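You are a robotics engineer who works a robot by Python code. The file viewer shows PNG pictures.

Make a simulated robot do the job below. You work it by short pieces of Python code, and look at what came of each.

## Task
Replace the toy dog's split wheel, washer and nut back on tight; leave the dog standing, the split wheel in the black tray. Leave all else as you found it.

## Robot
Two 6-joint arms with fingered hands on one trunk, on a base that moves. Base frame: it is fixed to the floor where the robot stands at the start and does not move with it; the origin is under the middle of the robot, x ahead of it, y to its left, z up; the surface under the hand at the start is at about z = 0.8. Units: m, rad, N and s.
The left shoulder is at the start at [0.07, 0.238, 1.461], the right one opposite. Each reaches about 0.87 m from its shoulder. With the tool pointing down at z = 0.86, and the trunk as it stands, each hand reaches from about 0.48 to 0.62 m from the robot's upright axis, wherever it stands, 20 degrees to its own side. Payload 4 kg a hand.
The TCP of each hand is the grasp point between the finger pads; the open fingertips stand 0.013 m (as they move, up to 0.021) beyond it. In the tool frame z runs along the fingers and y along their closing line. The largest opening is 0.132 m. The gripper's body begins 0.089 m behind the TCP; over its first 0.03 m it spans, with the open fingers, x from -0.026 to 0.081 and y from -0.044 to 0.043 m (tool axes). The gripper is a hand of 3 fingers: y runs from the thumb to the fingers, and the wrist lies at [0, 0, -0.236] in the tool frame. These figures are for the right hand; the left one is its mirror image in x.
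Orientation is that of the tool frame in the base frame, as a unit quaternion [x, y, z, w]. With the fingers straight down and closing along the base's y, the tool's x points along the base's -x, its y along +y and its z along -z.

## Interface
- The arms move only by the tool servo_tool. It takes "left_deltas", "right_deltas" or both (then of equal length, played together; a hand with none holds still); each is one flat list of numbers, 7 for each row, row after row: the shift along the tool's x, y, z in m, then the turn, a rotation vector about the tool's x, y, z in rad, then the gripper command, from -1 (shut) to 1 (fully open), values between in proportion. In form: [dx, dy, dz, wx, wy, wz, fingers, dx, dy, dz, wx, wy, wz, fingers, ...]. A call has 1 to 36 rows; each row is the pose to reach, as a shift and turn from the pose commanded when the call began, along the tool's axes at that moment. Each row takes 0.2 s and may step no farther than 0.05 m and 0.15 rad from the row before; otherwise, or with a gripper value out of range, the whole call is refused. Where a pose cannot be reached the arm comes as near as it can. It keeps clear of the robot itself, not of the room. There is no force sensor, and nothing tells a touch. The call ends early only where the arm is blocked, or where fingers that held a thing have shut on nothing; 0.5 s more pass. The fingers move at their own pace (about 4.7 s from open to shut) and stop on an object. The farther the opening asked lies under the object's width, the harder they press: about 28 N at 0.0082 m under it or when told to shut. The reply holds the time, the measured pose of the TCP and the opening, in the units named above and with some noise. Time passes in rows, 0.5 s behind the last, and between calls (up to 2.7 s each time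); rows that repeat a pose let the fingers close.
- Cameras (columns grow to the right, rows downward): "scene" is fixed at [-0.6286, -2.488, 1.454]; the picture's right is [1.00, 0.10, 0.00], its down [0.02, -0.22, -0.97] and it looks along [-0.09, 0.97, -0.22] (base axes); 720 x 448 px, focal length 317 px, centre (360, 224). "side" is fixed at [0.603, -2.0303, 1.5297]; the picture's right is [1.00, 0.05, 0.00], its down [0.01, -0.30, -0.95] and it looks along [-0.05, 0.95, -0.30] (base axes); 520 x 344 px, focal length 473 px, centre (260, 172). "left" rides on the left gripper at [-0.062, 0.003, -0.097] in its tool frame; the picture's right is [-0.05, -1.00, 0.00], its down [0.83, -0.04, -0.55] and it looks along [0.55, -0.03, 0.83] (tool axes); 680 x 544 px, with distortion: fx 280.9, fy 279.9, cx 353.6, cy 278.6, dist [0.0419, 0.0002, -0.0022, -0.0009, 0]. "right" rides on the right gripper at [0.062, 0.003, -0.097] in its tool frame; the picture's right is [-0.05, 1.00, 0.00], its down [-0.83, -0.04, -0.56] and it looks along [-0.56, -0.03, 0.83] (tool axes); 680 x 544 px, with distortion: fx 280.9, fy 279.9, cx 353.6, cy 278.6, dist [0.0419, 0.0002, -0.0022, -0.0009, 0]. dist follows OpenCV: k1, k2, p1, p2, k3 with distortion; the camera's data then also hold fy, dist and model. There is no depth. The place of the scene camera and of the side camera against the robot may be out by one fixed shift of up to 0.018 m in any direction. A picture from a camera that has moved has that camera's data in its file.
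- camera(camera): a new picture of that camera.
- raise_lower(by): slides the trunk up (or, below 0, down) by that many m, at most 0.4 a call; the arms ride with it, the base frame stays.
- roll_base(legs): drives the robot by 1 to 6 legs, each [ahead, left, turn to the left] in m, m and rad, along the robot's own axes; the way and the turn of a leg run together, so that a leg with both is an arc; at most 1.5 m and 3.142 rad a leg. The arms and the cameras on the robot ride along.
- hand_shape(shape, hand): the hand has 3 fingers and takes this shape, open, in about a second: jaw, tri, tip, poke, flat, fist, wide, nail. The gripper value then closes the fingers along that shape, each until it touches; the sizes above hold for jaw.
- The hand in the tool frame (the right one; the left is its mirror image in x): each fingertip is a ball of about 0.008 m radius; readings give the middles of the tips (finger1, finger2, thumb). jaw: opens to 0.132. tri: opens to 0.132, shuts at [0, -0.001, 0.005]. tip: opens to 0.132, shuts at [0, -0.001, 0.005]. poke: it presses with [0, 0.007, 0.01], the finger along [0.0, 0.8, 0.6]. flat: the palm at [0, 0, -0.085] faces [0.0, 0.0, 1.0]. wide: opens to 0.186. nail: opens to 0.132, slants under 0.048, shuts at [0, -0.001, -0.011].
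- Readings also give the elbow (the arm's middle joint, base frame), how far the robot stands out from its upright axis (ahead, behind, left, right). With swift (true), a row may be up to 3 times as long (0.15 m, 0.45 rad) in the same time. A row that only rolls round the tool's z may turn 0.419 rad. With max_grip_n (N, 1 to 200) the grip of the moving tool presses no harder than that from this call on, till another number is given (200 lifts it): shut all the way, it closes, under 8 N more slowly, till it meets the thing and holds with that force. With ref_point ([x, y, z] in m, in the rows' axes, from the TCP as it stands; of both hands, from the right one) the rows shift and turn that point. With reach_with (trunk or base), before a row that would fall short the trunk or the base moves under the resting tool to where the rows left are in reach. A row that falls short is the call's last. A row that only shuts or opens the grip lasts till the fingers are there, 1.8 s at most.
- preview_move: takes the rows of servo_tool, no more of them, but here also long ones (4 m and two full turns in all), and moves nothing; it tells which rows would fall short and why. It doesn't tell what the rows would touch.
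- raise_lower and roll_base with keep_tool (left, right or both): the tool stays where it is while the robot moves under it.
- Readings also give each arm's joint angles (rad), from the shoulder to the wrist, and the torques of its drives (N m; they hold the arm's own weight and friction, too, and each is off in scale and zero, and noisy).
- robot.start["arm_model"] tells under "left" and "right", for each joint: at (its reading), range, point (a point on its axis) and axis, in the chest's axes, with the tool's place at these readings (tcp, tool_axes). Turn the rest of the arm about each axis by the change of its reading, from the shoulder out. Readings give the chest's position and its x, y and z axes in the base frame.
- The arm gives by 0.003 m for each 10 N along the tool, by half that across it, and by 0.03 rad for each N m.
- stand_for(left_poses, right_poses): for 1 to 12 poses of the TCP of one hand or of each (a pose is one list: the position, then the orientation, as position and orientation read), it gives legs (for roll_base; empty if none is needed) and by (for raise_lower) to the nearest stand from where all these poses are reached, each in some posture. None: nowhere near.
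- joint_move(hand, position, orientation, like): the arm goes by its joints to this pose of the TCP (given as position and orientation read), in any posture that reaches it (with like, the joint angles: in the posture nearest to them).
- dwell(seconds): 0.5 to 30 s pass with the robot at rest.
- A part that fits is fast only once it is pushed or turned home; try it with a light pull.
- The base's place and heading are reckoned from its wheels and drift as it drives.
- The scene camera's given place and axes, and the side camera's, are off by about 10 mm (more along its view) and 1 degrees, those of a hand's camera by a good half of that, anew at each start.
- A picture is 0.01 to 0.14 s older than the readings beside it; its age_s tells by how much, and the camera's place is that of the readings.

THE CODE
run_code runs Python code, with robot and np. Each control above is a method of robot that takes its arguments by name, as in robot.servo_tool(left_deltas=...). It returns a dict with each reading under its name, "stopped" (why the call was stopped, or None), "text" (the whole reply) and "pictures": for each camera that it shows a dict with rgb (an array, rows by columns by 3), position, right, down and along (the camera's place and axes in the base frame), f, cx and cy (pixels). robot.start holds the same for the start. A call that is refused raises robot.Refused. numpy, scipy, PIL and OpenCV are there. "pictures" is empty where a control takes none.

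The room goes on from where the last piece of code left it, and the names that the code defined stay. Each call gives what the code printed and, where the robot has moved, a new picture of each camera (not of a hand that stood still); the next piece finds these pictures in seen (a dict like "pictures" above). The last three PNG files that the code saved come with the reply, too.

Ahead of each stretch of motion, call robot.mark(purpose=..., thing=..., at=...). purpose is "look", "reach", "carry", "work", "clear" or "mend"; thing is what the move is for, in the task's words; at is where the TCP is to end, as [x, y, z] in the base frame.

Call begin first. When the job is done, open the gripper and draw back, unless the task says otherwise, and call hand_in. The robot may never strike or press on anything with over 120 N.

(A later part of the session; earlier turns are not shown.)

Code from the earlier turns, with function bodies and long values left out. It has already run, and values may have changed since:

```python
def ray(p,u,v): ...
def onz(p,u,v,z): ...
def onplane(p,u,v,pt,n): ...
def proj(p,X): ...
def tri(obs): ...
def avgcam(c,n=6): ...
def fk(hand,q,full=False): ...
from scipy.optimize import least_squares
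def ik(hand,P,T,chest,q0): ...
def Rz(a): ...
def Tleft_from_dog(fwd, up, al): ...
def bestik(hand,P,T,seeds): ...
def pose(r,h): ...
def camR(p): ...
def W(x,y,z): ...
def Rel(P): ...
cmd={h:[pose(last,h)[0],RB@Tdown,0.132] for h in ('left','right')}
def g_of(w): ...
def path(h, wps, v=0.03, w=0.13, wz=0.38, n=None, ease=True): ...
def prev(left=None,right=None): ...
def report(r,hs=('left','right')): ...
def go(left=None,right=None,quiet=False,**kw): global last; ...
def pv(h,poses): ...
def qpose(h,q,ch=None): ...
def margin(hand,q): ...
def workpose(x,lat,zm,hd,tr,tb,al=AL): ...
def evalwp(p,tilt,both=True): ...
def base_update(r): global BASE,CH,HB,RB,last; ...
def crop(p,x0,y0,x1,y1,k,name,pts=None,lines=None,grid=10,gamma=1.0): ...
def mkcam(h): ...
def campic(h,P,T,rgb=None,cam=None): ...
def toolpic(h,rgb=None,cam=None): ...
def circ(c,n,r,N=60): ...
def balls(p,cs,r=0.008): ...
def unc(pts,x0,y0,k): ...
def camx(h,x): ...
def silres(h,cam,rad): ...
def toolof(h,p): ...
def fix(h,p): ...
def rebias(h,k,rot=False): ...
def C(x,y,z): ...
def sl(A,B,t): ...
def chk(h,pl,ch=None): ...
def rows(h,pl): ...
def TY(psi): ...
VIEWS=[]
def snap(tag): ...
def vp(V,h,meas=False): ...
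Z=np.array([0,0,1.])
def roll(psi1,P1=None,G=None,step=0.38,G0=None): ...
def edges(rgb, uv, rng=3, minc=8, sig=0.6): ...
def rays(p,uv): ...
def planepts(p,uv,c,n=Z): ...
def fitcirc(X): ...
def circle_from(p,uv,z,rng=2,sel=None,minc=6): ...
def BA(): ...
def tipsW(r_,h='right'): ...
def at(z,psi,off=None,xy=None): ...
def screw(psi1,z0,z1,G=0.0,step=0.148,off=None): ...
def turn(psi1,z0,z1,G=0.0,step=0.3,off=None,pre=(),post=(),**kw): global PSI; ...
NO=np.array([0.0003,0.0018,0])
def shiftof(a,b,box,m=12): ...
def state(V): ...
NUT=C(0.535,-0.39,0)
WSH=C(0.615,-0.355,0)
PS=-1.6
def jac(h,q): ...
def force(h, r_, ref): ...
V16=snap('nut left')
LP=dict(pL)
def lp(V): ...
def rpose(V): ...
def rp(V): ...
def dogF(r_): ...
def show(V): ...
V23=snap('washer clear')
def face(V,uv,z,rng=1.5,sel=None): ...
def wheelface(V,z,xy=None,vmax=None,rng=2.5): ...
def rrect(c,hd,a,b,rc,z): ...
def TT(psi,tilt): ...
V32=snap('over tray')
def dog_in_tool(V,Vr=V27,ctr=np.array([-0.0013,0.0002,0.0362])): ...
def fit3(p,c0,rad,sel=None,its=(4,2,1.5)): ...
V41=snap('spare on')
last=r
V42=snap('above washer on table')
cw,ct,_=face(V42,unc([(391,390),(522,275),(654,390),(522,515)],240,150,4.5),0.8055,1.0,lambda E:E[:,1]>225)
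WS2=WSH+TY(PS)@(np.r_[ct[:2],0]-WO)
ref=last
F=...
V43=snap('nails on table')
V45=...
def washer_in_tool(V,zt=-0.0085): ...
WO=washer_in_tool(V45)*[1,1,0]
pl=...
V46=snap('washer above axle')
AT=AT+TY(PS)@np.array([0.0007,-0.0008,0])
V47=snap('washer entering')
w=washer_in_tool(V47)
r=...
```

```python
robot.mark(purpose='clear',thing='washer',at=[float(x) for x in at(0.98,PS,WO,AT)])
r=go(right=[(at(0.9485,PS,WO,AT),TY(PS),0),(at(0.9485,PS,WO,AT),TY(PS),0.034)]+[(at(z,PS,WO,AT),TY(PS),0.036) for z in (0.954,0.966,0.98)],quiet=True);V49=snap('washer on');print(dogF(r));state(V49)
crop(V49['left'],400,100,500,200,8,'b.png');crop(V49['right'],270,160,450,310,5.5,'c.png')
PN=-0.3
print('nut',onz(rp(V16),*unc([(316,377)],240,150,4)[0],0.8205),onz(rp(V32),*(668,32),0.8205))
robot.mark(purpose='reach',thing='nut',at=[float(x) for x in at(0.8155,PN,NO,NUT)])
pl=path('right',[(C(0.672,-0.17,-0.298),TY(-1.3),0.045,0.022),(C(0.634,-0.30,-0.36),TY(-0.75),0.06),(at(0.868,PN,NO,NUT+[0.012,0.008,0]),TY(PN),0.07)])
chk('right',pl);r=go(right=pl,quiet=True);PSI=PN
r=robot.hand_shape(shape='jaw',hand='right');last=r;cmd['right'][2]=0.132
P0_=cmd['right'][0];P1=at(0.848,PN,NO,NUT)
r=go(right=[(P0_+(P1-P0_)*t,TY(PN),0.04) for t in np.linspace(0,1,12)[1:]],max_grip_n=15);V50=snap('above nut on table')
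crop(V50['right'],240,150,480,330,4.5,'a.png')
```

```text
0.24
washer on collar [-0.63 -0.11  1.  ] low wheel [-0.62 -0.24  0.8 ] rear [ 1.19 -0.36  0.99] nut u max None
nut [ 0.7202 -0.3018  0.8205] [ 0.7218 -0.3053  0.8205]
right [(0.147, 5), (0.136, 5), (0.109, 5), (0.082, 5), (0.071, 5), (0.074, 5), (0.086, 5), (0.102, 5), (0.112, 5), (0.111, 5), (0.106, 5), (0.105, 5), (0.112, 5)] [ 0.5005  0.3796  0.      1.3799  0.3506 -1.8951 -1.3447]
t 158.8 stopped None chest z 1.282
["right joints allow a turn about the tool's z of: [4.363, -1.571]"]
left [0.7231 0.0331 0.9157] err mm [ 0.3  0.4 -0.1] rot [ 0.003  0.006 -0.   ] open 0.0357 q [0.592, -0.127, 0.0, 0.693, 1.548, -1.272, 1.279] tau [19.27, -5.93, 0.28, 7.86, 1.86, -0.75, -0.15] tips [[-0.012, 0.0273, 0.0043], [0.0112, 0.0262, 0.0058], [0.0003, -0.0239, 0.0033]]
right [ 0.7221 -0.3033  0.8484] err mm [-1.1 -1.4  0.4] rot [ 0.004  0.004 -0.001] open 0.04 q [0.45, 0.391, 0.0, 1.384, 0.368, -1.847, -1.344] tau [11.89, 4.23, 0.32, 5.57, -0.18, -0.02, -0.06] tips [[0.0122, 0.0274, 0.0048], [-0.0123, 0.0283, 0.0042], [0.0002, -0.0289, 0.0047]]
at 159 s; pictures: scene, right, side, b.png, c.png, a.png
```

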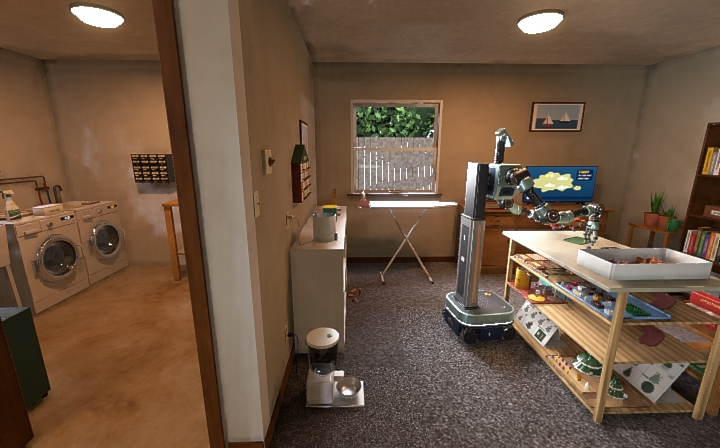

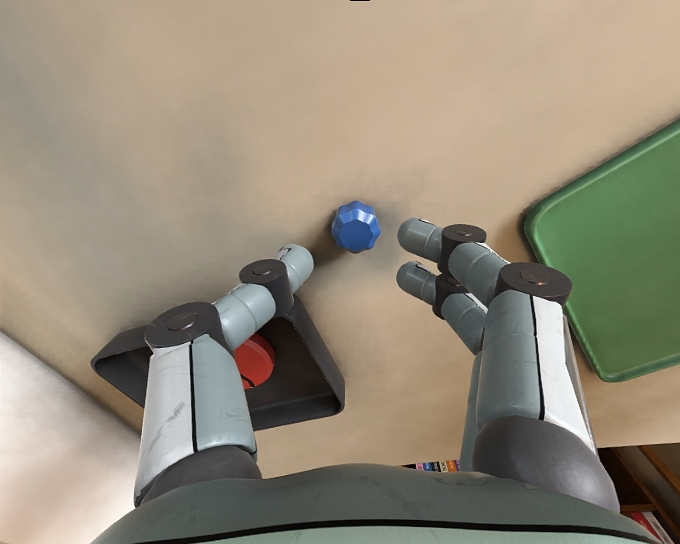

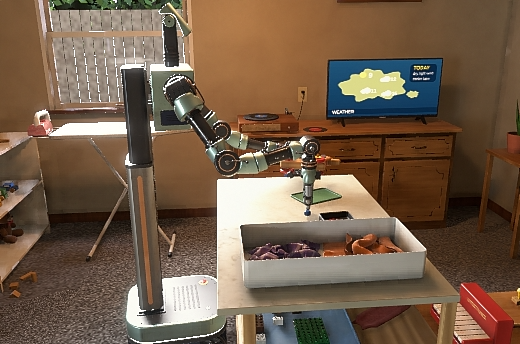

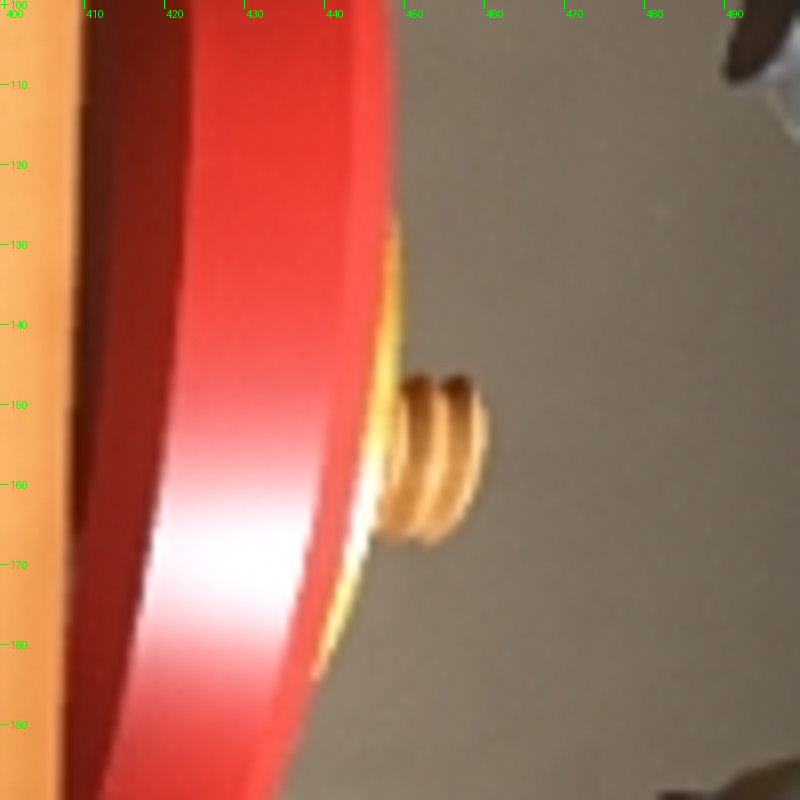

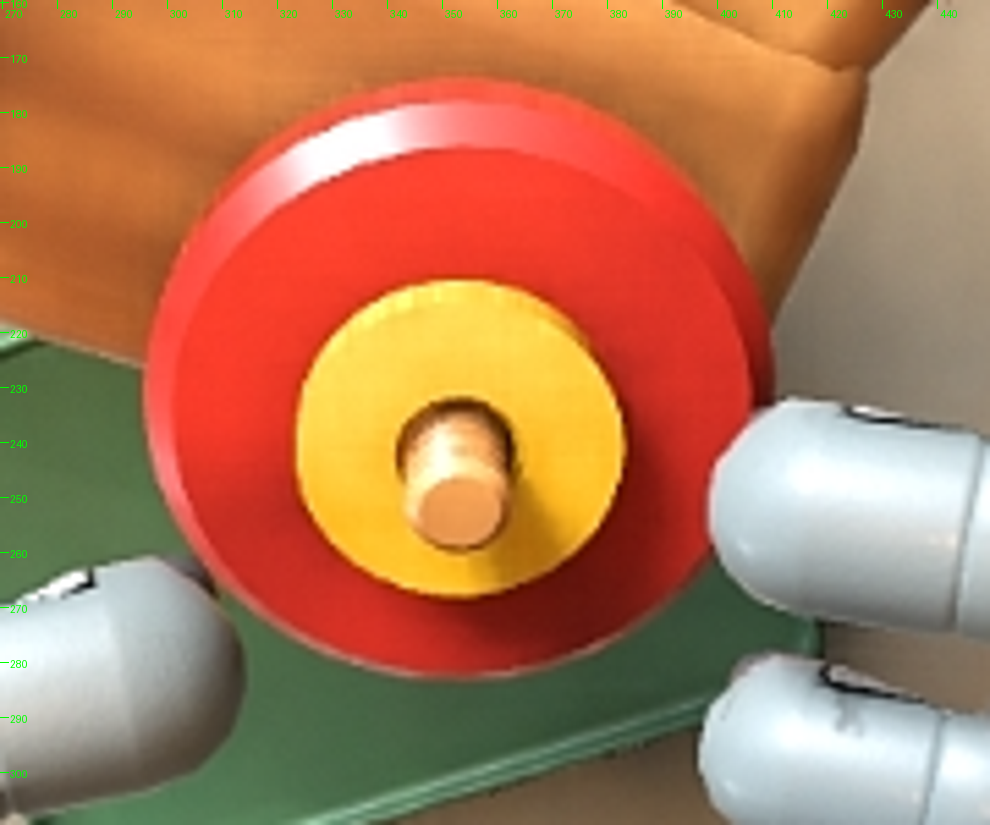

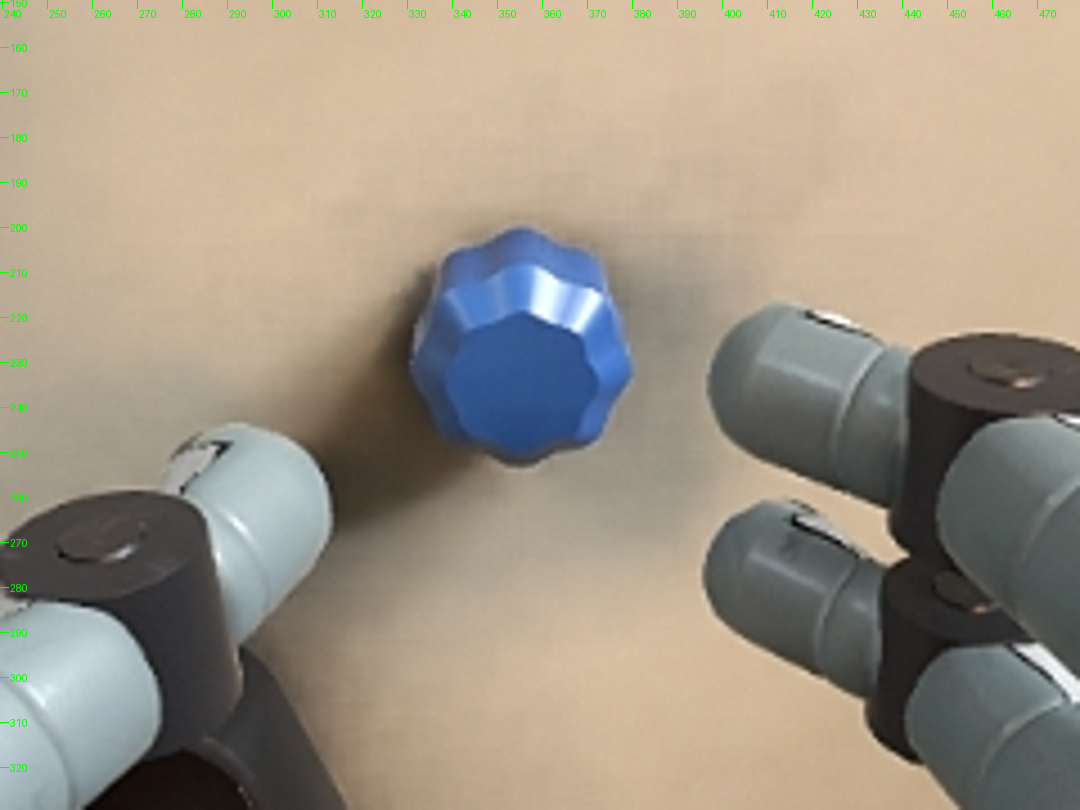

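```python
tp=toolpic('right')
ct=onplane(tp,*unc([(522,384)],240,150,4.5)[0],[0,0,rpose(V50)[0][2]-0.8205],Z);print('nut in tool',ct)
print('held before',onplane(tp,*unc([(508,553)],260,160,5)[0],[0,0,-0.0057],Z))
NO=np.array([0.0,0.0016,0]);N2=NUT+TY(PN)@(np.r_[ct[:2],0]-[0.0003,0.0018,0]);print(N2)
ref=last
r=go(right=path('right',[(at(0.825,PN,NO,N2),None,0.038,0.01),(at(0.8155,PN,NO,N2),None,0.038,0.004)]),quiet=True);print(r['right_position'],force('right',r,ref));V51=snap('around nut 2')
r=go(right=[(cmd['right'][0],TY(PN),0)]*2,quiet=True);print(r['right_opening'],force('right',r,ref));V52=snap('nut gripped 2')
crop(V52['right'],280,170,440,320,5,'c.png')
assert 0.015<r['right_opening']<0.024
AT=np.array([0.7846,0.0043,0])
robot.mark(purpose='carry',thing='nut',at=[float(x) for x in at(0.98,1.45,NO,AT)])
pl=path('right',[(at(0.84,PN,NO,N2),TY(PN+0.05),0,0.009),(C(0.634,-0.31,-0.365),TY(0.55),0),(C(0.672,-0.17,-0.287),TY(1.25),0,0.025),(at(0.992,1.45,NO,AT),TY(1.45),0,0.018),(at(0.9855,1.45,NO,AT),None,0,0.004)])
chk('right',pl);r=go(right=pl);PSI=1.45;V53=snap('nut above axle');print(dogF(r));state(V53);show(V53)
```

```text
nut in tool [ 0.0017 -0.0003  0.0275]
held before [-0.0001  0.0019 -0.0057]
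[ 0.7215 -0.302   0.8   ]
[0.7219, -0.3047, 0.816] [ 0.1281 -0.1166 -0.0802]
0.0179 [ 0.3621 -0.0241  0.1177]
right [(0.216, 5), (0.192, 5), (0.167, 5), (0.143, 5), (0.127, 5), (0.12, 5), (0.124, 5), (0.131, 5), (0.125, 5), (0.103, 5), (0.081, 5), (0.064, 5), (0.054, 5), (0.054, 5), (0.067, 5), (0.092, 5), (0.112, 5), (0.123, 5), (0.128, 5), (0.133, 5), (0.141, 1)] [ 1.0893 -0.2226  0.      0.7641 -0.1055 -1.8641 -2.8531]
t 167.5 stopped None chest z 1.2817
["right joints allow a turn about the tool's z of: [5.76, 0.0]"]
left [0.7215 0.0338 0.9157] err mm [-1.3  1.1 -0.1] rot [ 0.001  0.008 -0.001] open 0.0358 q [0.59, -0.127, 0.0, 0.698, 1.546, -1.272, 1.281] tau [19.2, -5.81, 0.12, 7.81, 1.9, -0.74, -0.15] tips [[-0.012, 0.0273, 0.0043], [0.0112, 0.0262, 0.0058], [0.0003, -0.0239, 0.0033]]
right [0.7854 0.0051 0.9863] err mm [-0.8  0.6  0.8] rot [ 0.004  0.002 -0.002] open 0.0181 q [1.096, -0.223, 0.0, 0.75, -0.103, -1.852, -2.85] tau [16.41, -3.04, 0.42, 6.2, -0.14, -0.11, -0.11] tips [[0.0116, 0.0163, 0.0041], [-0.0121, 0.0167, 0.0048], [0.0003, -0.0154, 0.0032]]
0.13
nut above axle collar [-1.06 -0.2   0.99] low wheel [-0.67 -0.7   0.8 ] rear [-0.08 -0.72  0.99] nut u max 517.7
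at 168 s; pictures: scene, right, side, c.png, a.png, b.png
```

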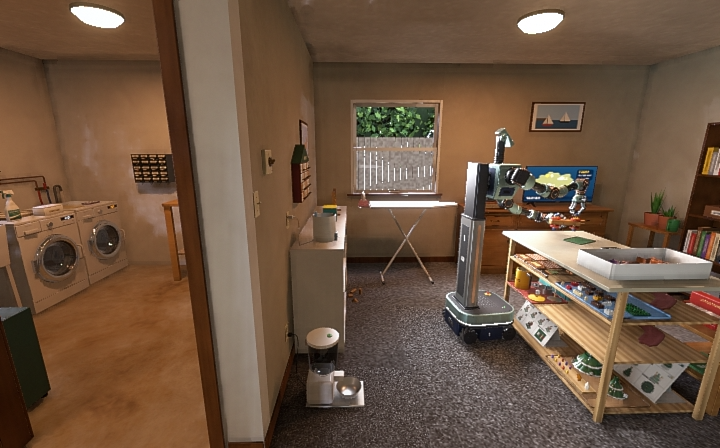

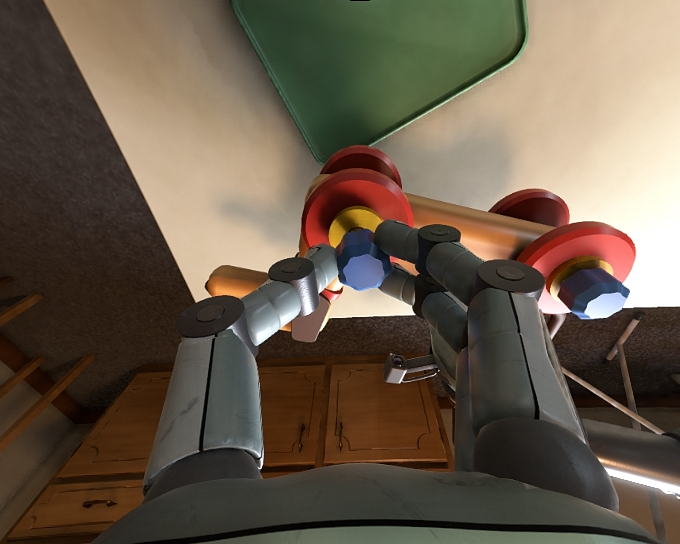

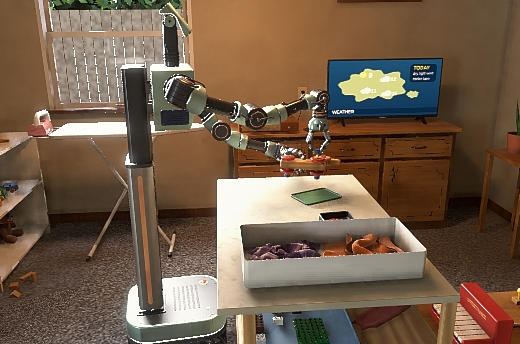

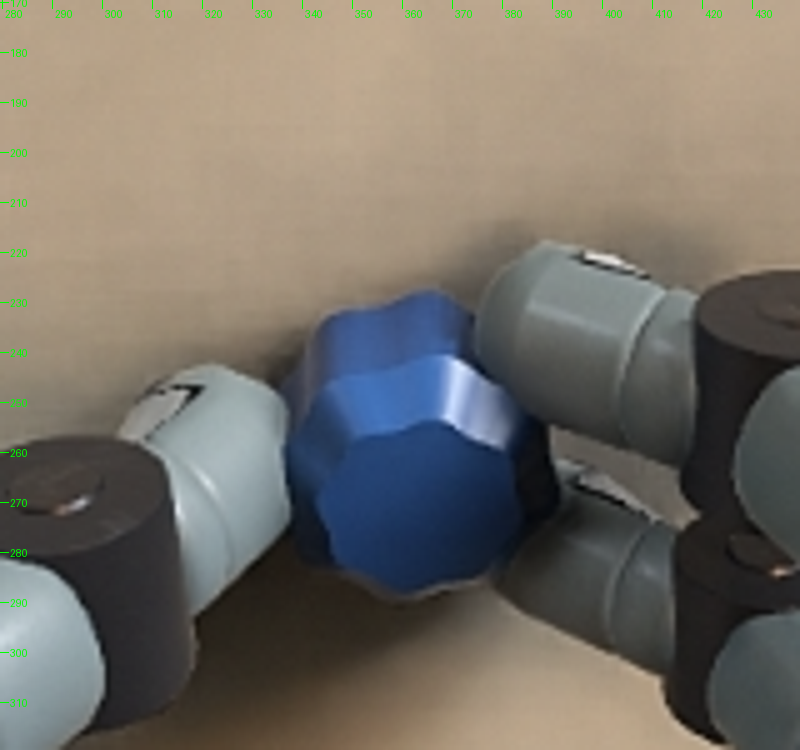

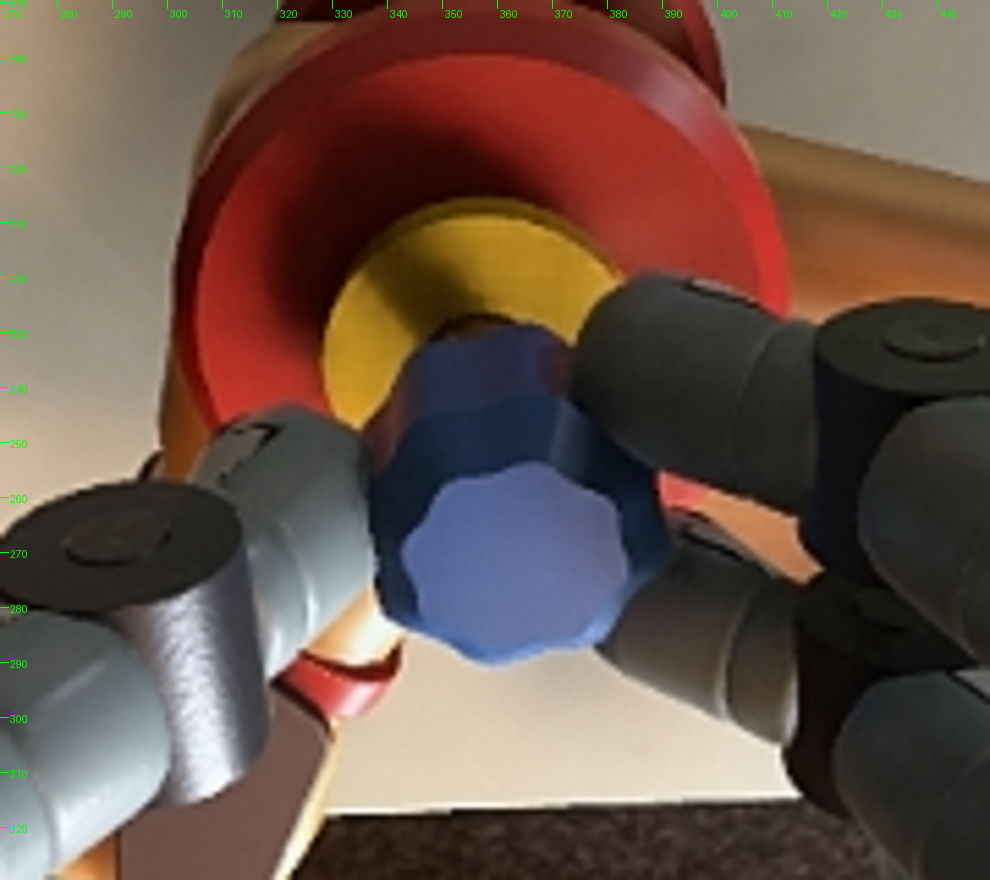

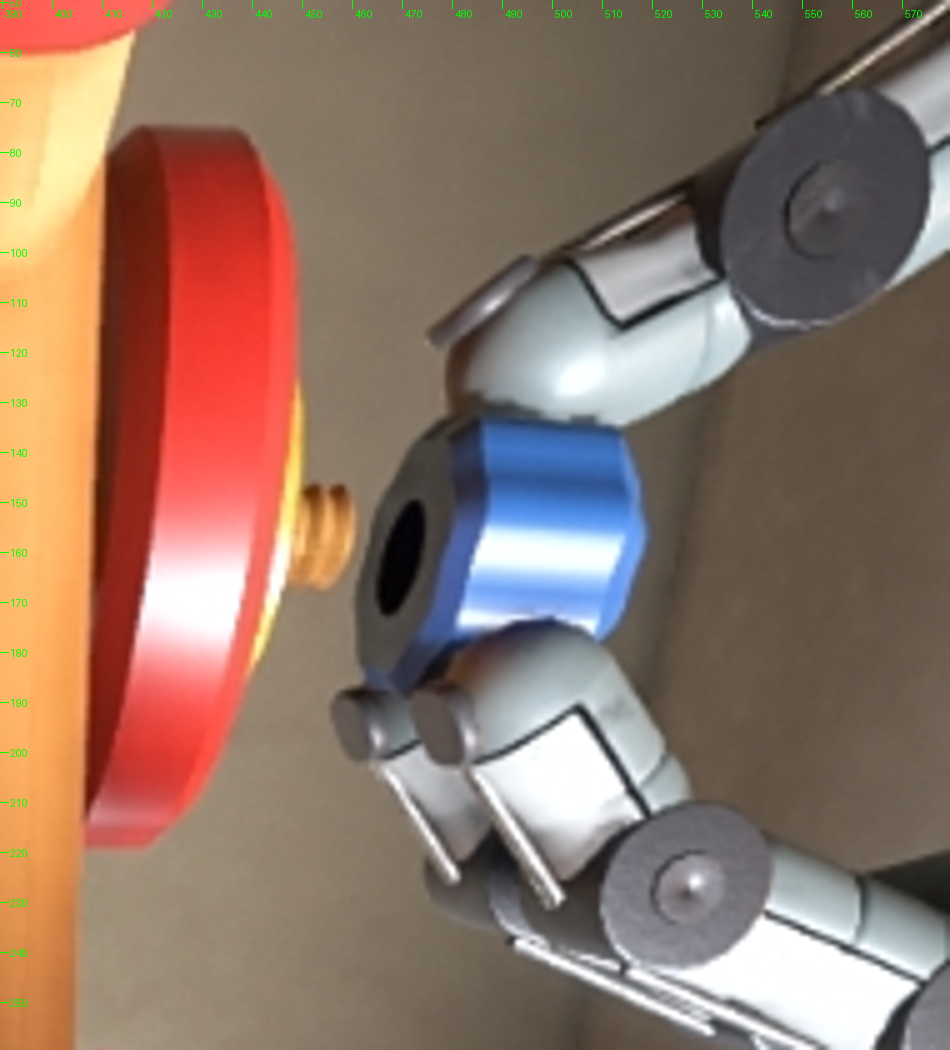

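```python
nt=onplane(tp,*unc([(514,556)],270,170,5.5)[0],[0,0,-0.0053],Z);print('nut top in tool',nt)
c,ct,_=face(V53,unc([(197,300),(280,130),(490,54),(680,130),(758,280)],270,170,5.5),0.951,sel=lambda E:(E[:,1]<240)&((E[:,0]<380)|(E[:,1]<218)))
c49,ct49,_=wheelface(V49,0.951)
tip49=onplane(tp,*unc([(459,510)],270,160,5.5)[0],[0,0,rpose(V49)[0][2]-0.9662],Z);dtip=rpose(V49)[1]@(tip49-ct49);print('tip minus wheel centre, world',dtip)
tipt=ct+rpose(V53)[1].T@dtip;print('tip in tool',tipt)
P_,T_=rpose(V53)
hole=onplane(LP,469.8,161.0,P_+T_@nt,T_[:,0]);tipL=onplane(LP,457.2,156.7,P_+T_@tipt,T_[:,0]);print('left view: hole',T_.T@(hole-P_),'tip',T_.T@(tipL-P_))
```

```text
nut top in tool [-0.0006  0.0028 -0.0053]
nut above axle centre [0.7853 0.0047 0.951 ] r 0.0291 res 0.06 tool [-0.      0.0003  0.0347]
washer on centre [0.7844 0.0033 0.951 ] r 0.0292 res 0.06 tool [-0.0018 -0.0014  0.0289]
tip minus wheel centre, world [-0.0005  0.0004  0.0152]
tip in tool [-0.0005  0.0007  0.0194]
left view: hole [-0.0006  0.0029  0.013 ] tip [-0.0005  0.0012  0.0197]
at 168 s; pictures: none, as the robot has not moved
```

```python
NO=np.array([-0.0005,0.0028,0]);AXY=AT+TY(PSI)@np.array([-0.0004,-0.0003,0]);print(AXY)
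r=go(right=[(at(z,PSI),TY(PSI),0) for z in (0.983,0.981,0.9795,0.9782)]);V54=snap('nut on tip');print(dogF(r));state(V54);show(V54)
```

```text
[0.7848 0.0047 0.    ]
t 168.8 stopped None chest z 1.2817
["right joints allow a turn about the tool's z of: [5.76, 0.0]"]
left [0.7212 0.0339 0.9152] err mm [-1.6  1.2 -0.6] rot [ 0.003  0.006 -0.   ] open 0.0358 q [0.59, -0.127, 0.0, 0.698, 1.546, -1.272, 1.279] tau [20.41, -5.9, 0.25, 8.28, 2.06, -0.62, -0.06] tips [[-0.012, 0.0273, 0.0043], [0.0115, 0.0266, 0.0048], [0.0003, -0.0239, 0.0033]]
right [0.788  0.0054 0.9788] err mm [0.3 0.8 0.6] rot [ 0.004  0.002 -0.002] open 0.0181 q [1.094, -0.22, 0.0, 0.73, -0.101, -1.829, -2.852] tau [16.77, -2.55, 0.34, 5.6, -0.02, -0.11, -0.04] tips [[0.0125, 0.0157, 0.0043], [-0.0121, 0.0167, 0.0048], [-0.0003, -0.0155, 0.0042]]
-0.52
nut on tip collar [-0.63  0.05  1.  ] low wheel [-0.16  0.    0.8 ] rear [-1.46 -0.47  0.99] nut u max 502.0
at 169 s; pictures: scene, right, side, a.png, b.png
```

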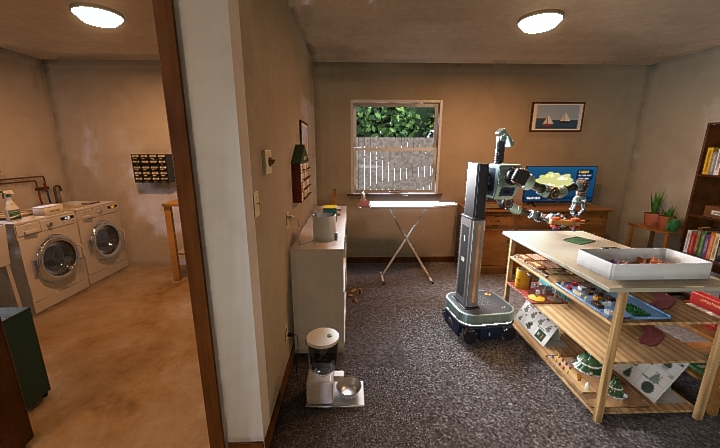

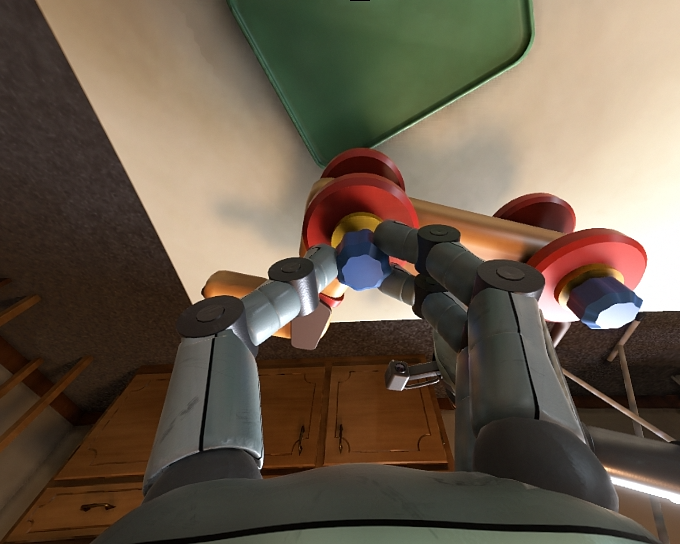

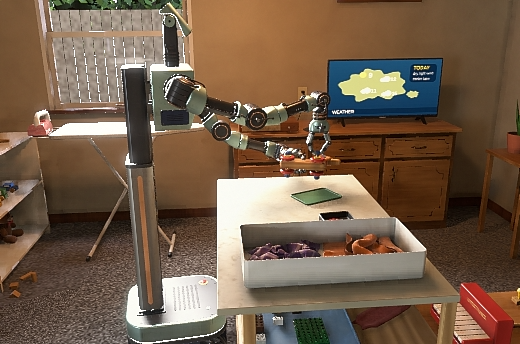

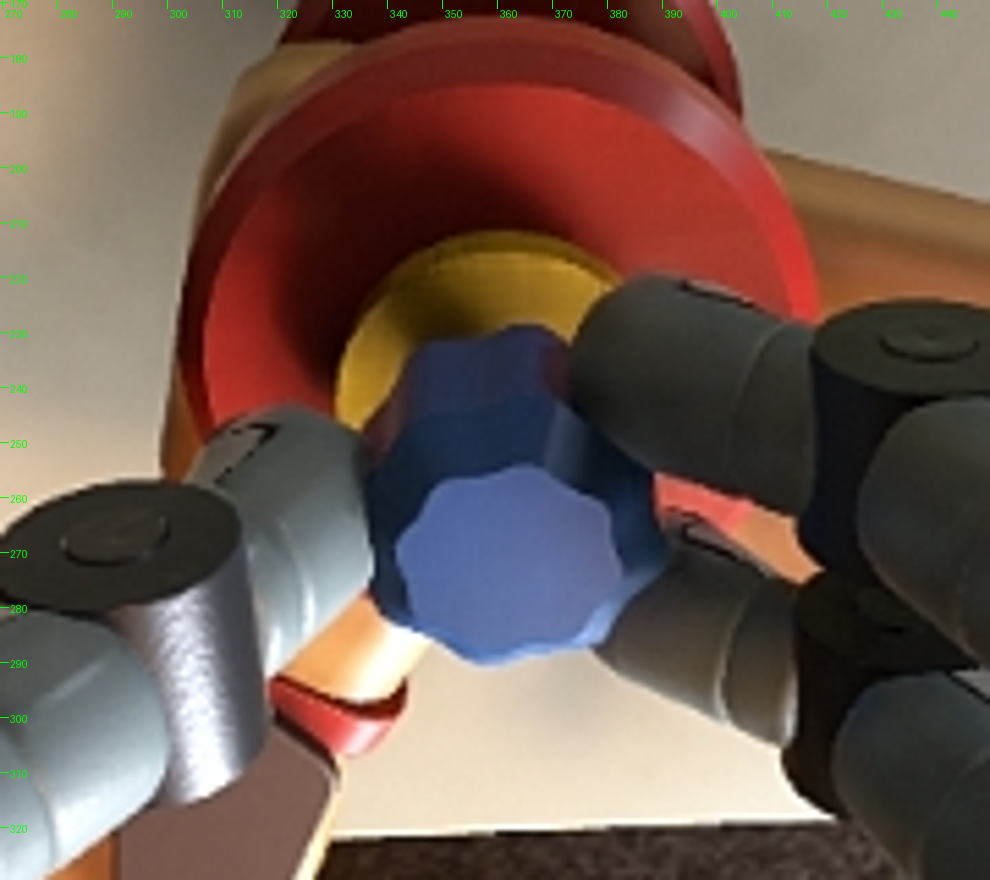

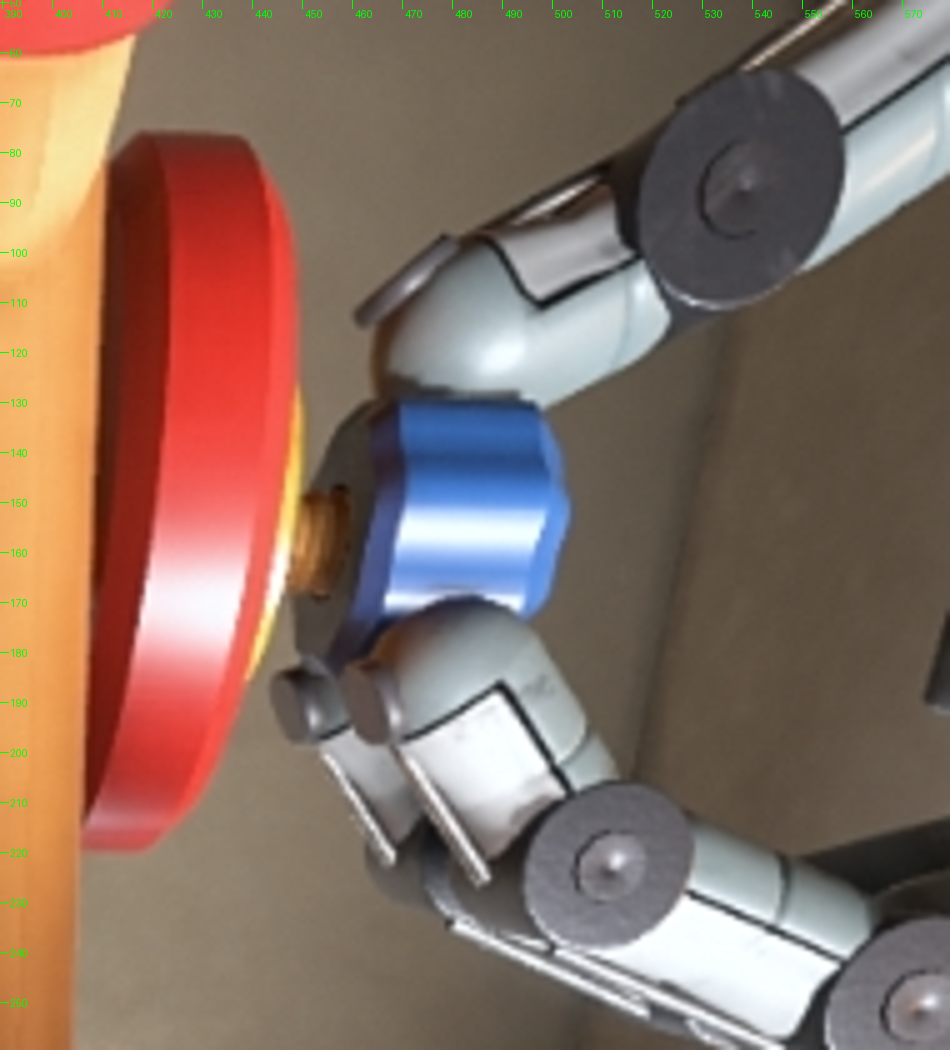

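```python
robot.mark(purpose='work',thing='nut',at=[float(x) for x in at(0.9715,PSI)])
NO=np.array([-0.0004,0.0023,0]);AXY=np.array([0.7850,0.0046,0])
r=turn(-4.25,0.9778,0.9753);V55=snap('in 1');print(dogF(r));state(V55);show(V55)
```

```text
t 173.0 stopped None chest z 1.2817
["right joints allow a turn about the tool's z of: [0.0, -5.76]"]
left [0.722  0.0338 0.9157] err mm [-0.8  1.1 -0.1] rot [ 0.003  0.006 -0.003] open 0.0362 q [0.59, -0.127, 0.0, 0.696, 1.545, -1.274, 1.279] tau [19.85, -6.1, 0.25, 8.67, 2.3, -0.7, -0.08] tips [[-0.012, 0.0273, 0.0043], [0.0115, 0.0266, 0.0048], [0.0003, -0.0239, 0.0033]]
right [0.7875 0.0052 0.9758] err mm [ 0.5 -0.6  0.5] rot [-0.004 -0.    -0.   ] open 0.0184 q [1.091, -0.225, 0.0, 0.726, -0.112, -1.822, 2.85] tau [16.26, -3.37, 0.3, 5.79, -0.07, -0.14, 0.01] tips [[0.0125, 0.0157, 0.0043], [-0.0122, 0.017, 0.0044], [-0.0003, -0.0155, 0.0042]]
-1.45
in 1 collar [-1.57  0.07  0.99] low wheel [-0.36  1.12  0.8 ] rear [-1.44  0.59  0.99] nut u max 496.0
at 173 s; pictures: scene, right, side, a.png, b.png
```

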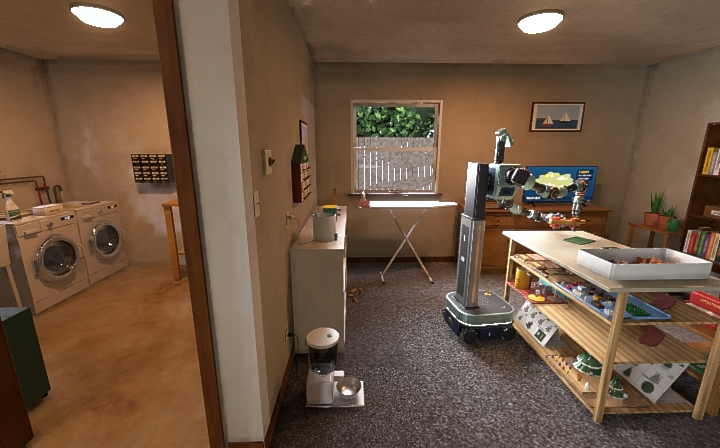

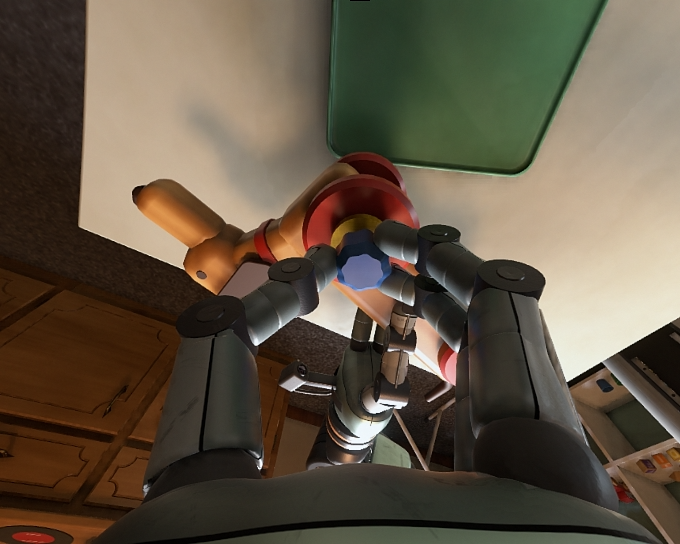

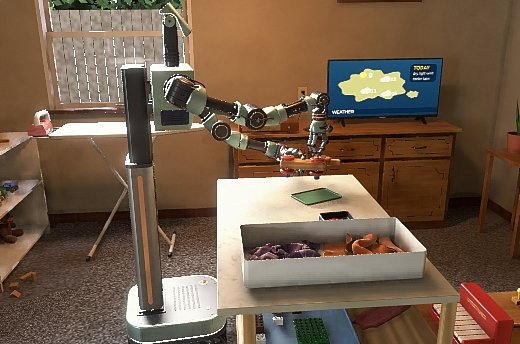

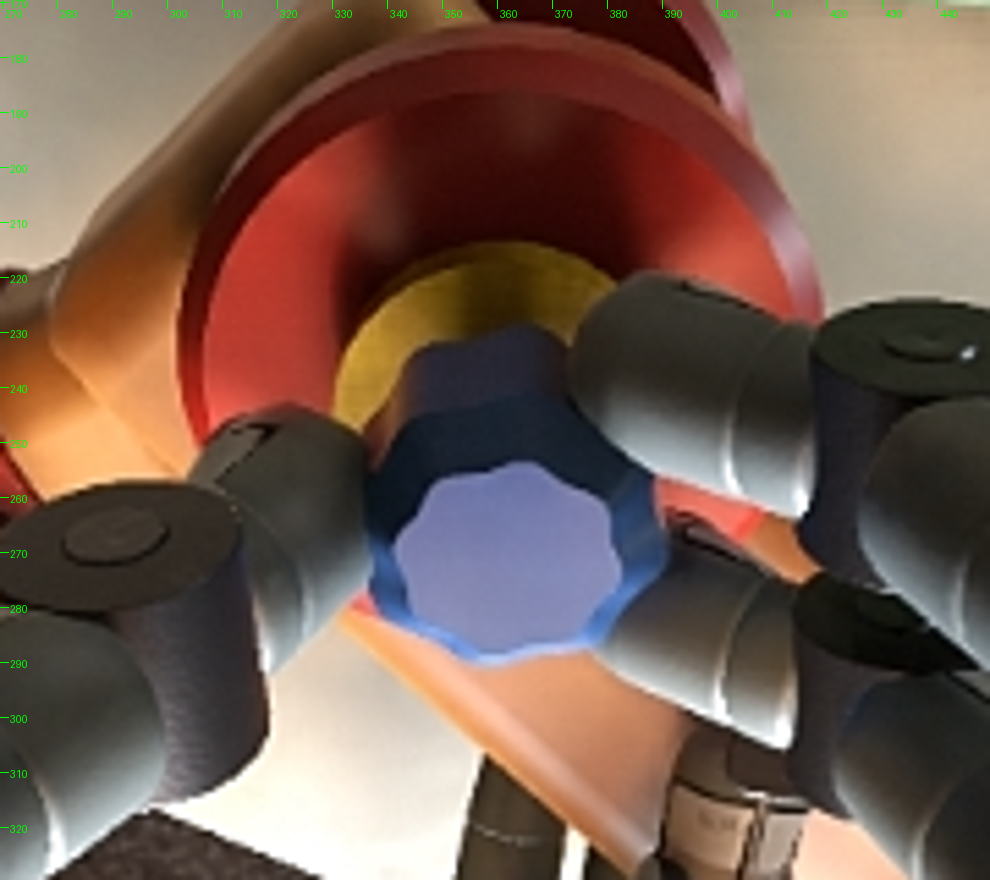

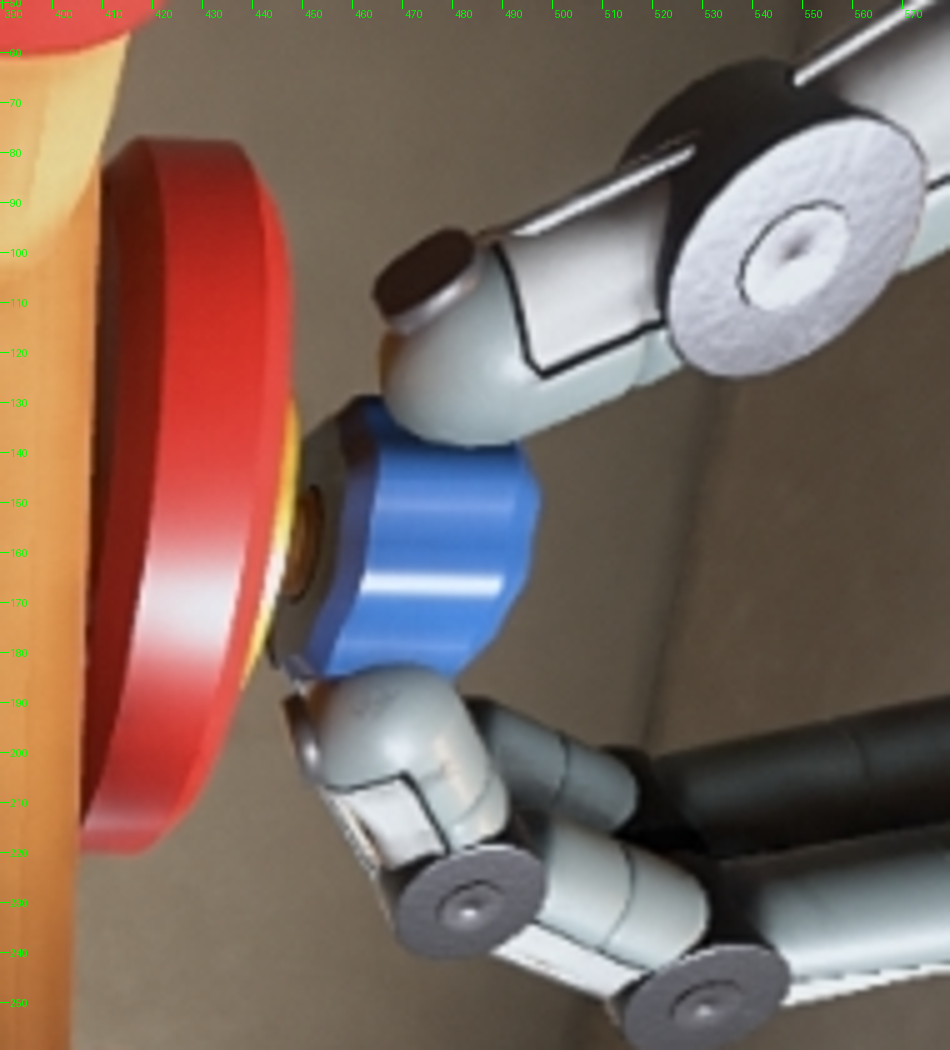

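```python
NO=np.array([0.0,0.0018,0])
r=turn(1.45,0.9762,0.9762,G=0.036,step=0.39,pre=[(at(0.9762,PSI),TY(PSI),0.0),(at(0.9762,PSI),TY(PSI),0.036)],quiet=True);V56=snap('rewound in 1');state(V56);print(dogF(r))
print('nut in tool',onplane(tp,*np.array(np.nonzero((lambda im:(im[:,:,2]>im[:,:,0]+25)&(im[:,:,2]>115)&(im[:,:,2]>im[:,:,1]+25))(V56['right']['rgb'][240:300,325:395].astype(int)))).mean(1)[::-1]+[325,240],[0,0,-0.0055],Z))
r=turn(-4.25,0.9762,0.9739,pre=[(cmd['right'][0],TY(PSI),0.0)]);V57=snap('in 2');print(dogF(r));state(V57)
show(V57);crop(V56['right'],280,170,440,320,5,'c.png')
```

```text
rewound in 1 collar [-1.87 -0.27  0.99] low wheel [-0.73 -0.59  0.8 ] rear [-0.99 -0.79  0.99] nut u max 497.0
0.01
nut in tool [ 0.0001  0.0024 -0.0055]
t 183.2 stopped None chest z 1.2817
["right joints allow a turn about the tool's z of: [0.0, -5.76]"]
left [0.7221 0.0343 0.9149] err mm [-0.7  1.6 -0.9] rot [ 0.     0.004 -0.002] open 0.036 q [0.59, -0.127, 0.0, 0.696, 1.548, -1.274, 1.279] tau [19.56, -5.88, 0.25, 7.85, 1.9, -0.68, -0.09] tips [[-0.012, 0.0273, 0.0043], [0.0119, 0.0259, 0.005], [0.0003, -0.0239, 0.0033]]
right [0.7843 0.0041 0.9729] err mm [-2.1 -1.7 -1. ] rot [-0.004  0.006 -0.002] open 0.015 q [1.093, -0.223, 0.0, 0.719, -0.105, -1.82, 2.852] tau [17.03, -3.48, 0.33, 5.5, -0.03, 0.0, -0.01] tips [[0.0117, 0.0153, 0.0053], [-0.0127, 0.0163, 0.0043], [0.0004, -0.0162, 0.0042]]
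0.09
in 2 collar [-1.1   0.02  1.  ] low wheel [-0.03  0.43  0.8 ] rear [-0.84  0.06  0.99] nut u max 492.7149999999999
at 183 s; pictures: scene, right, side, a.png, b.png, c.png
```

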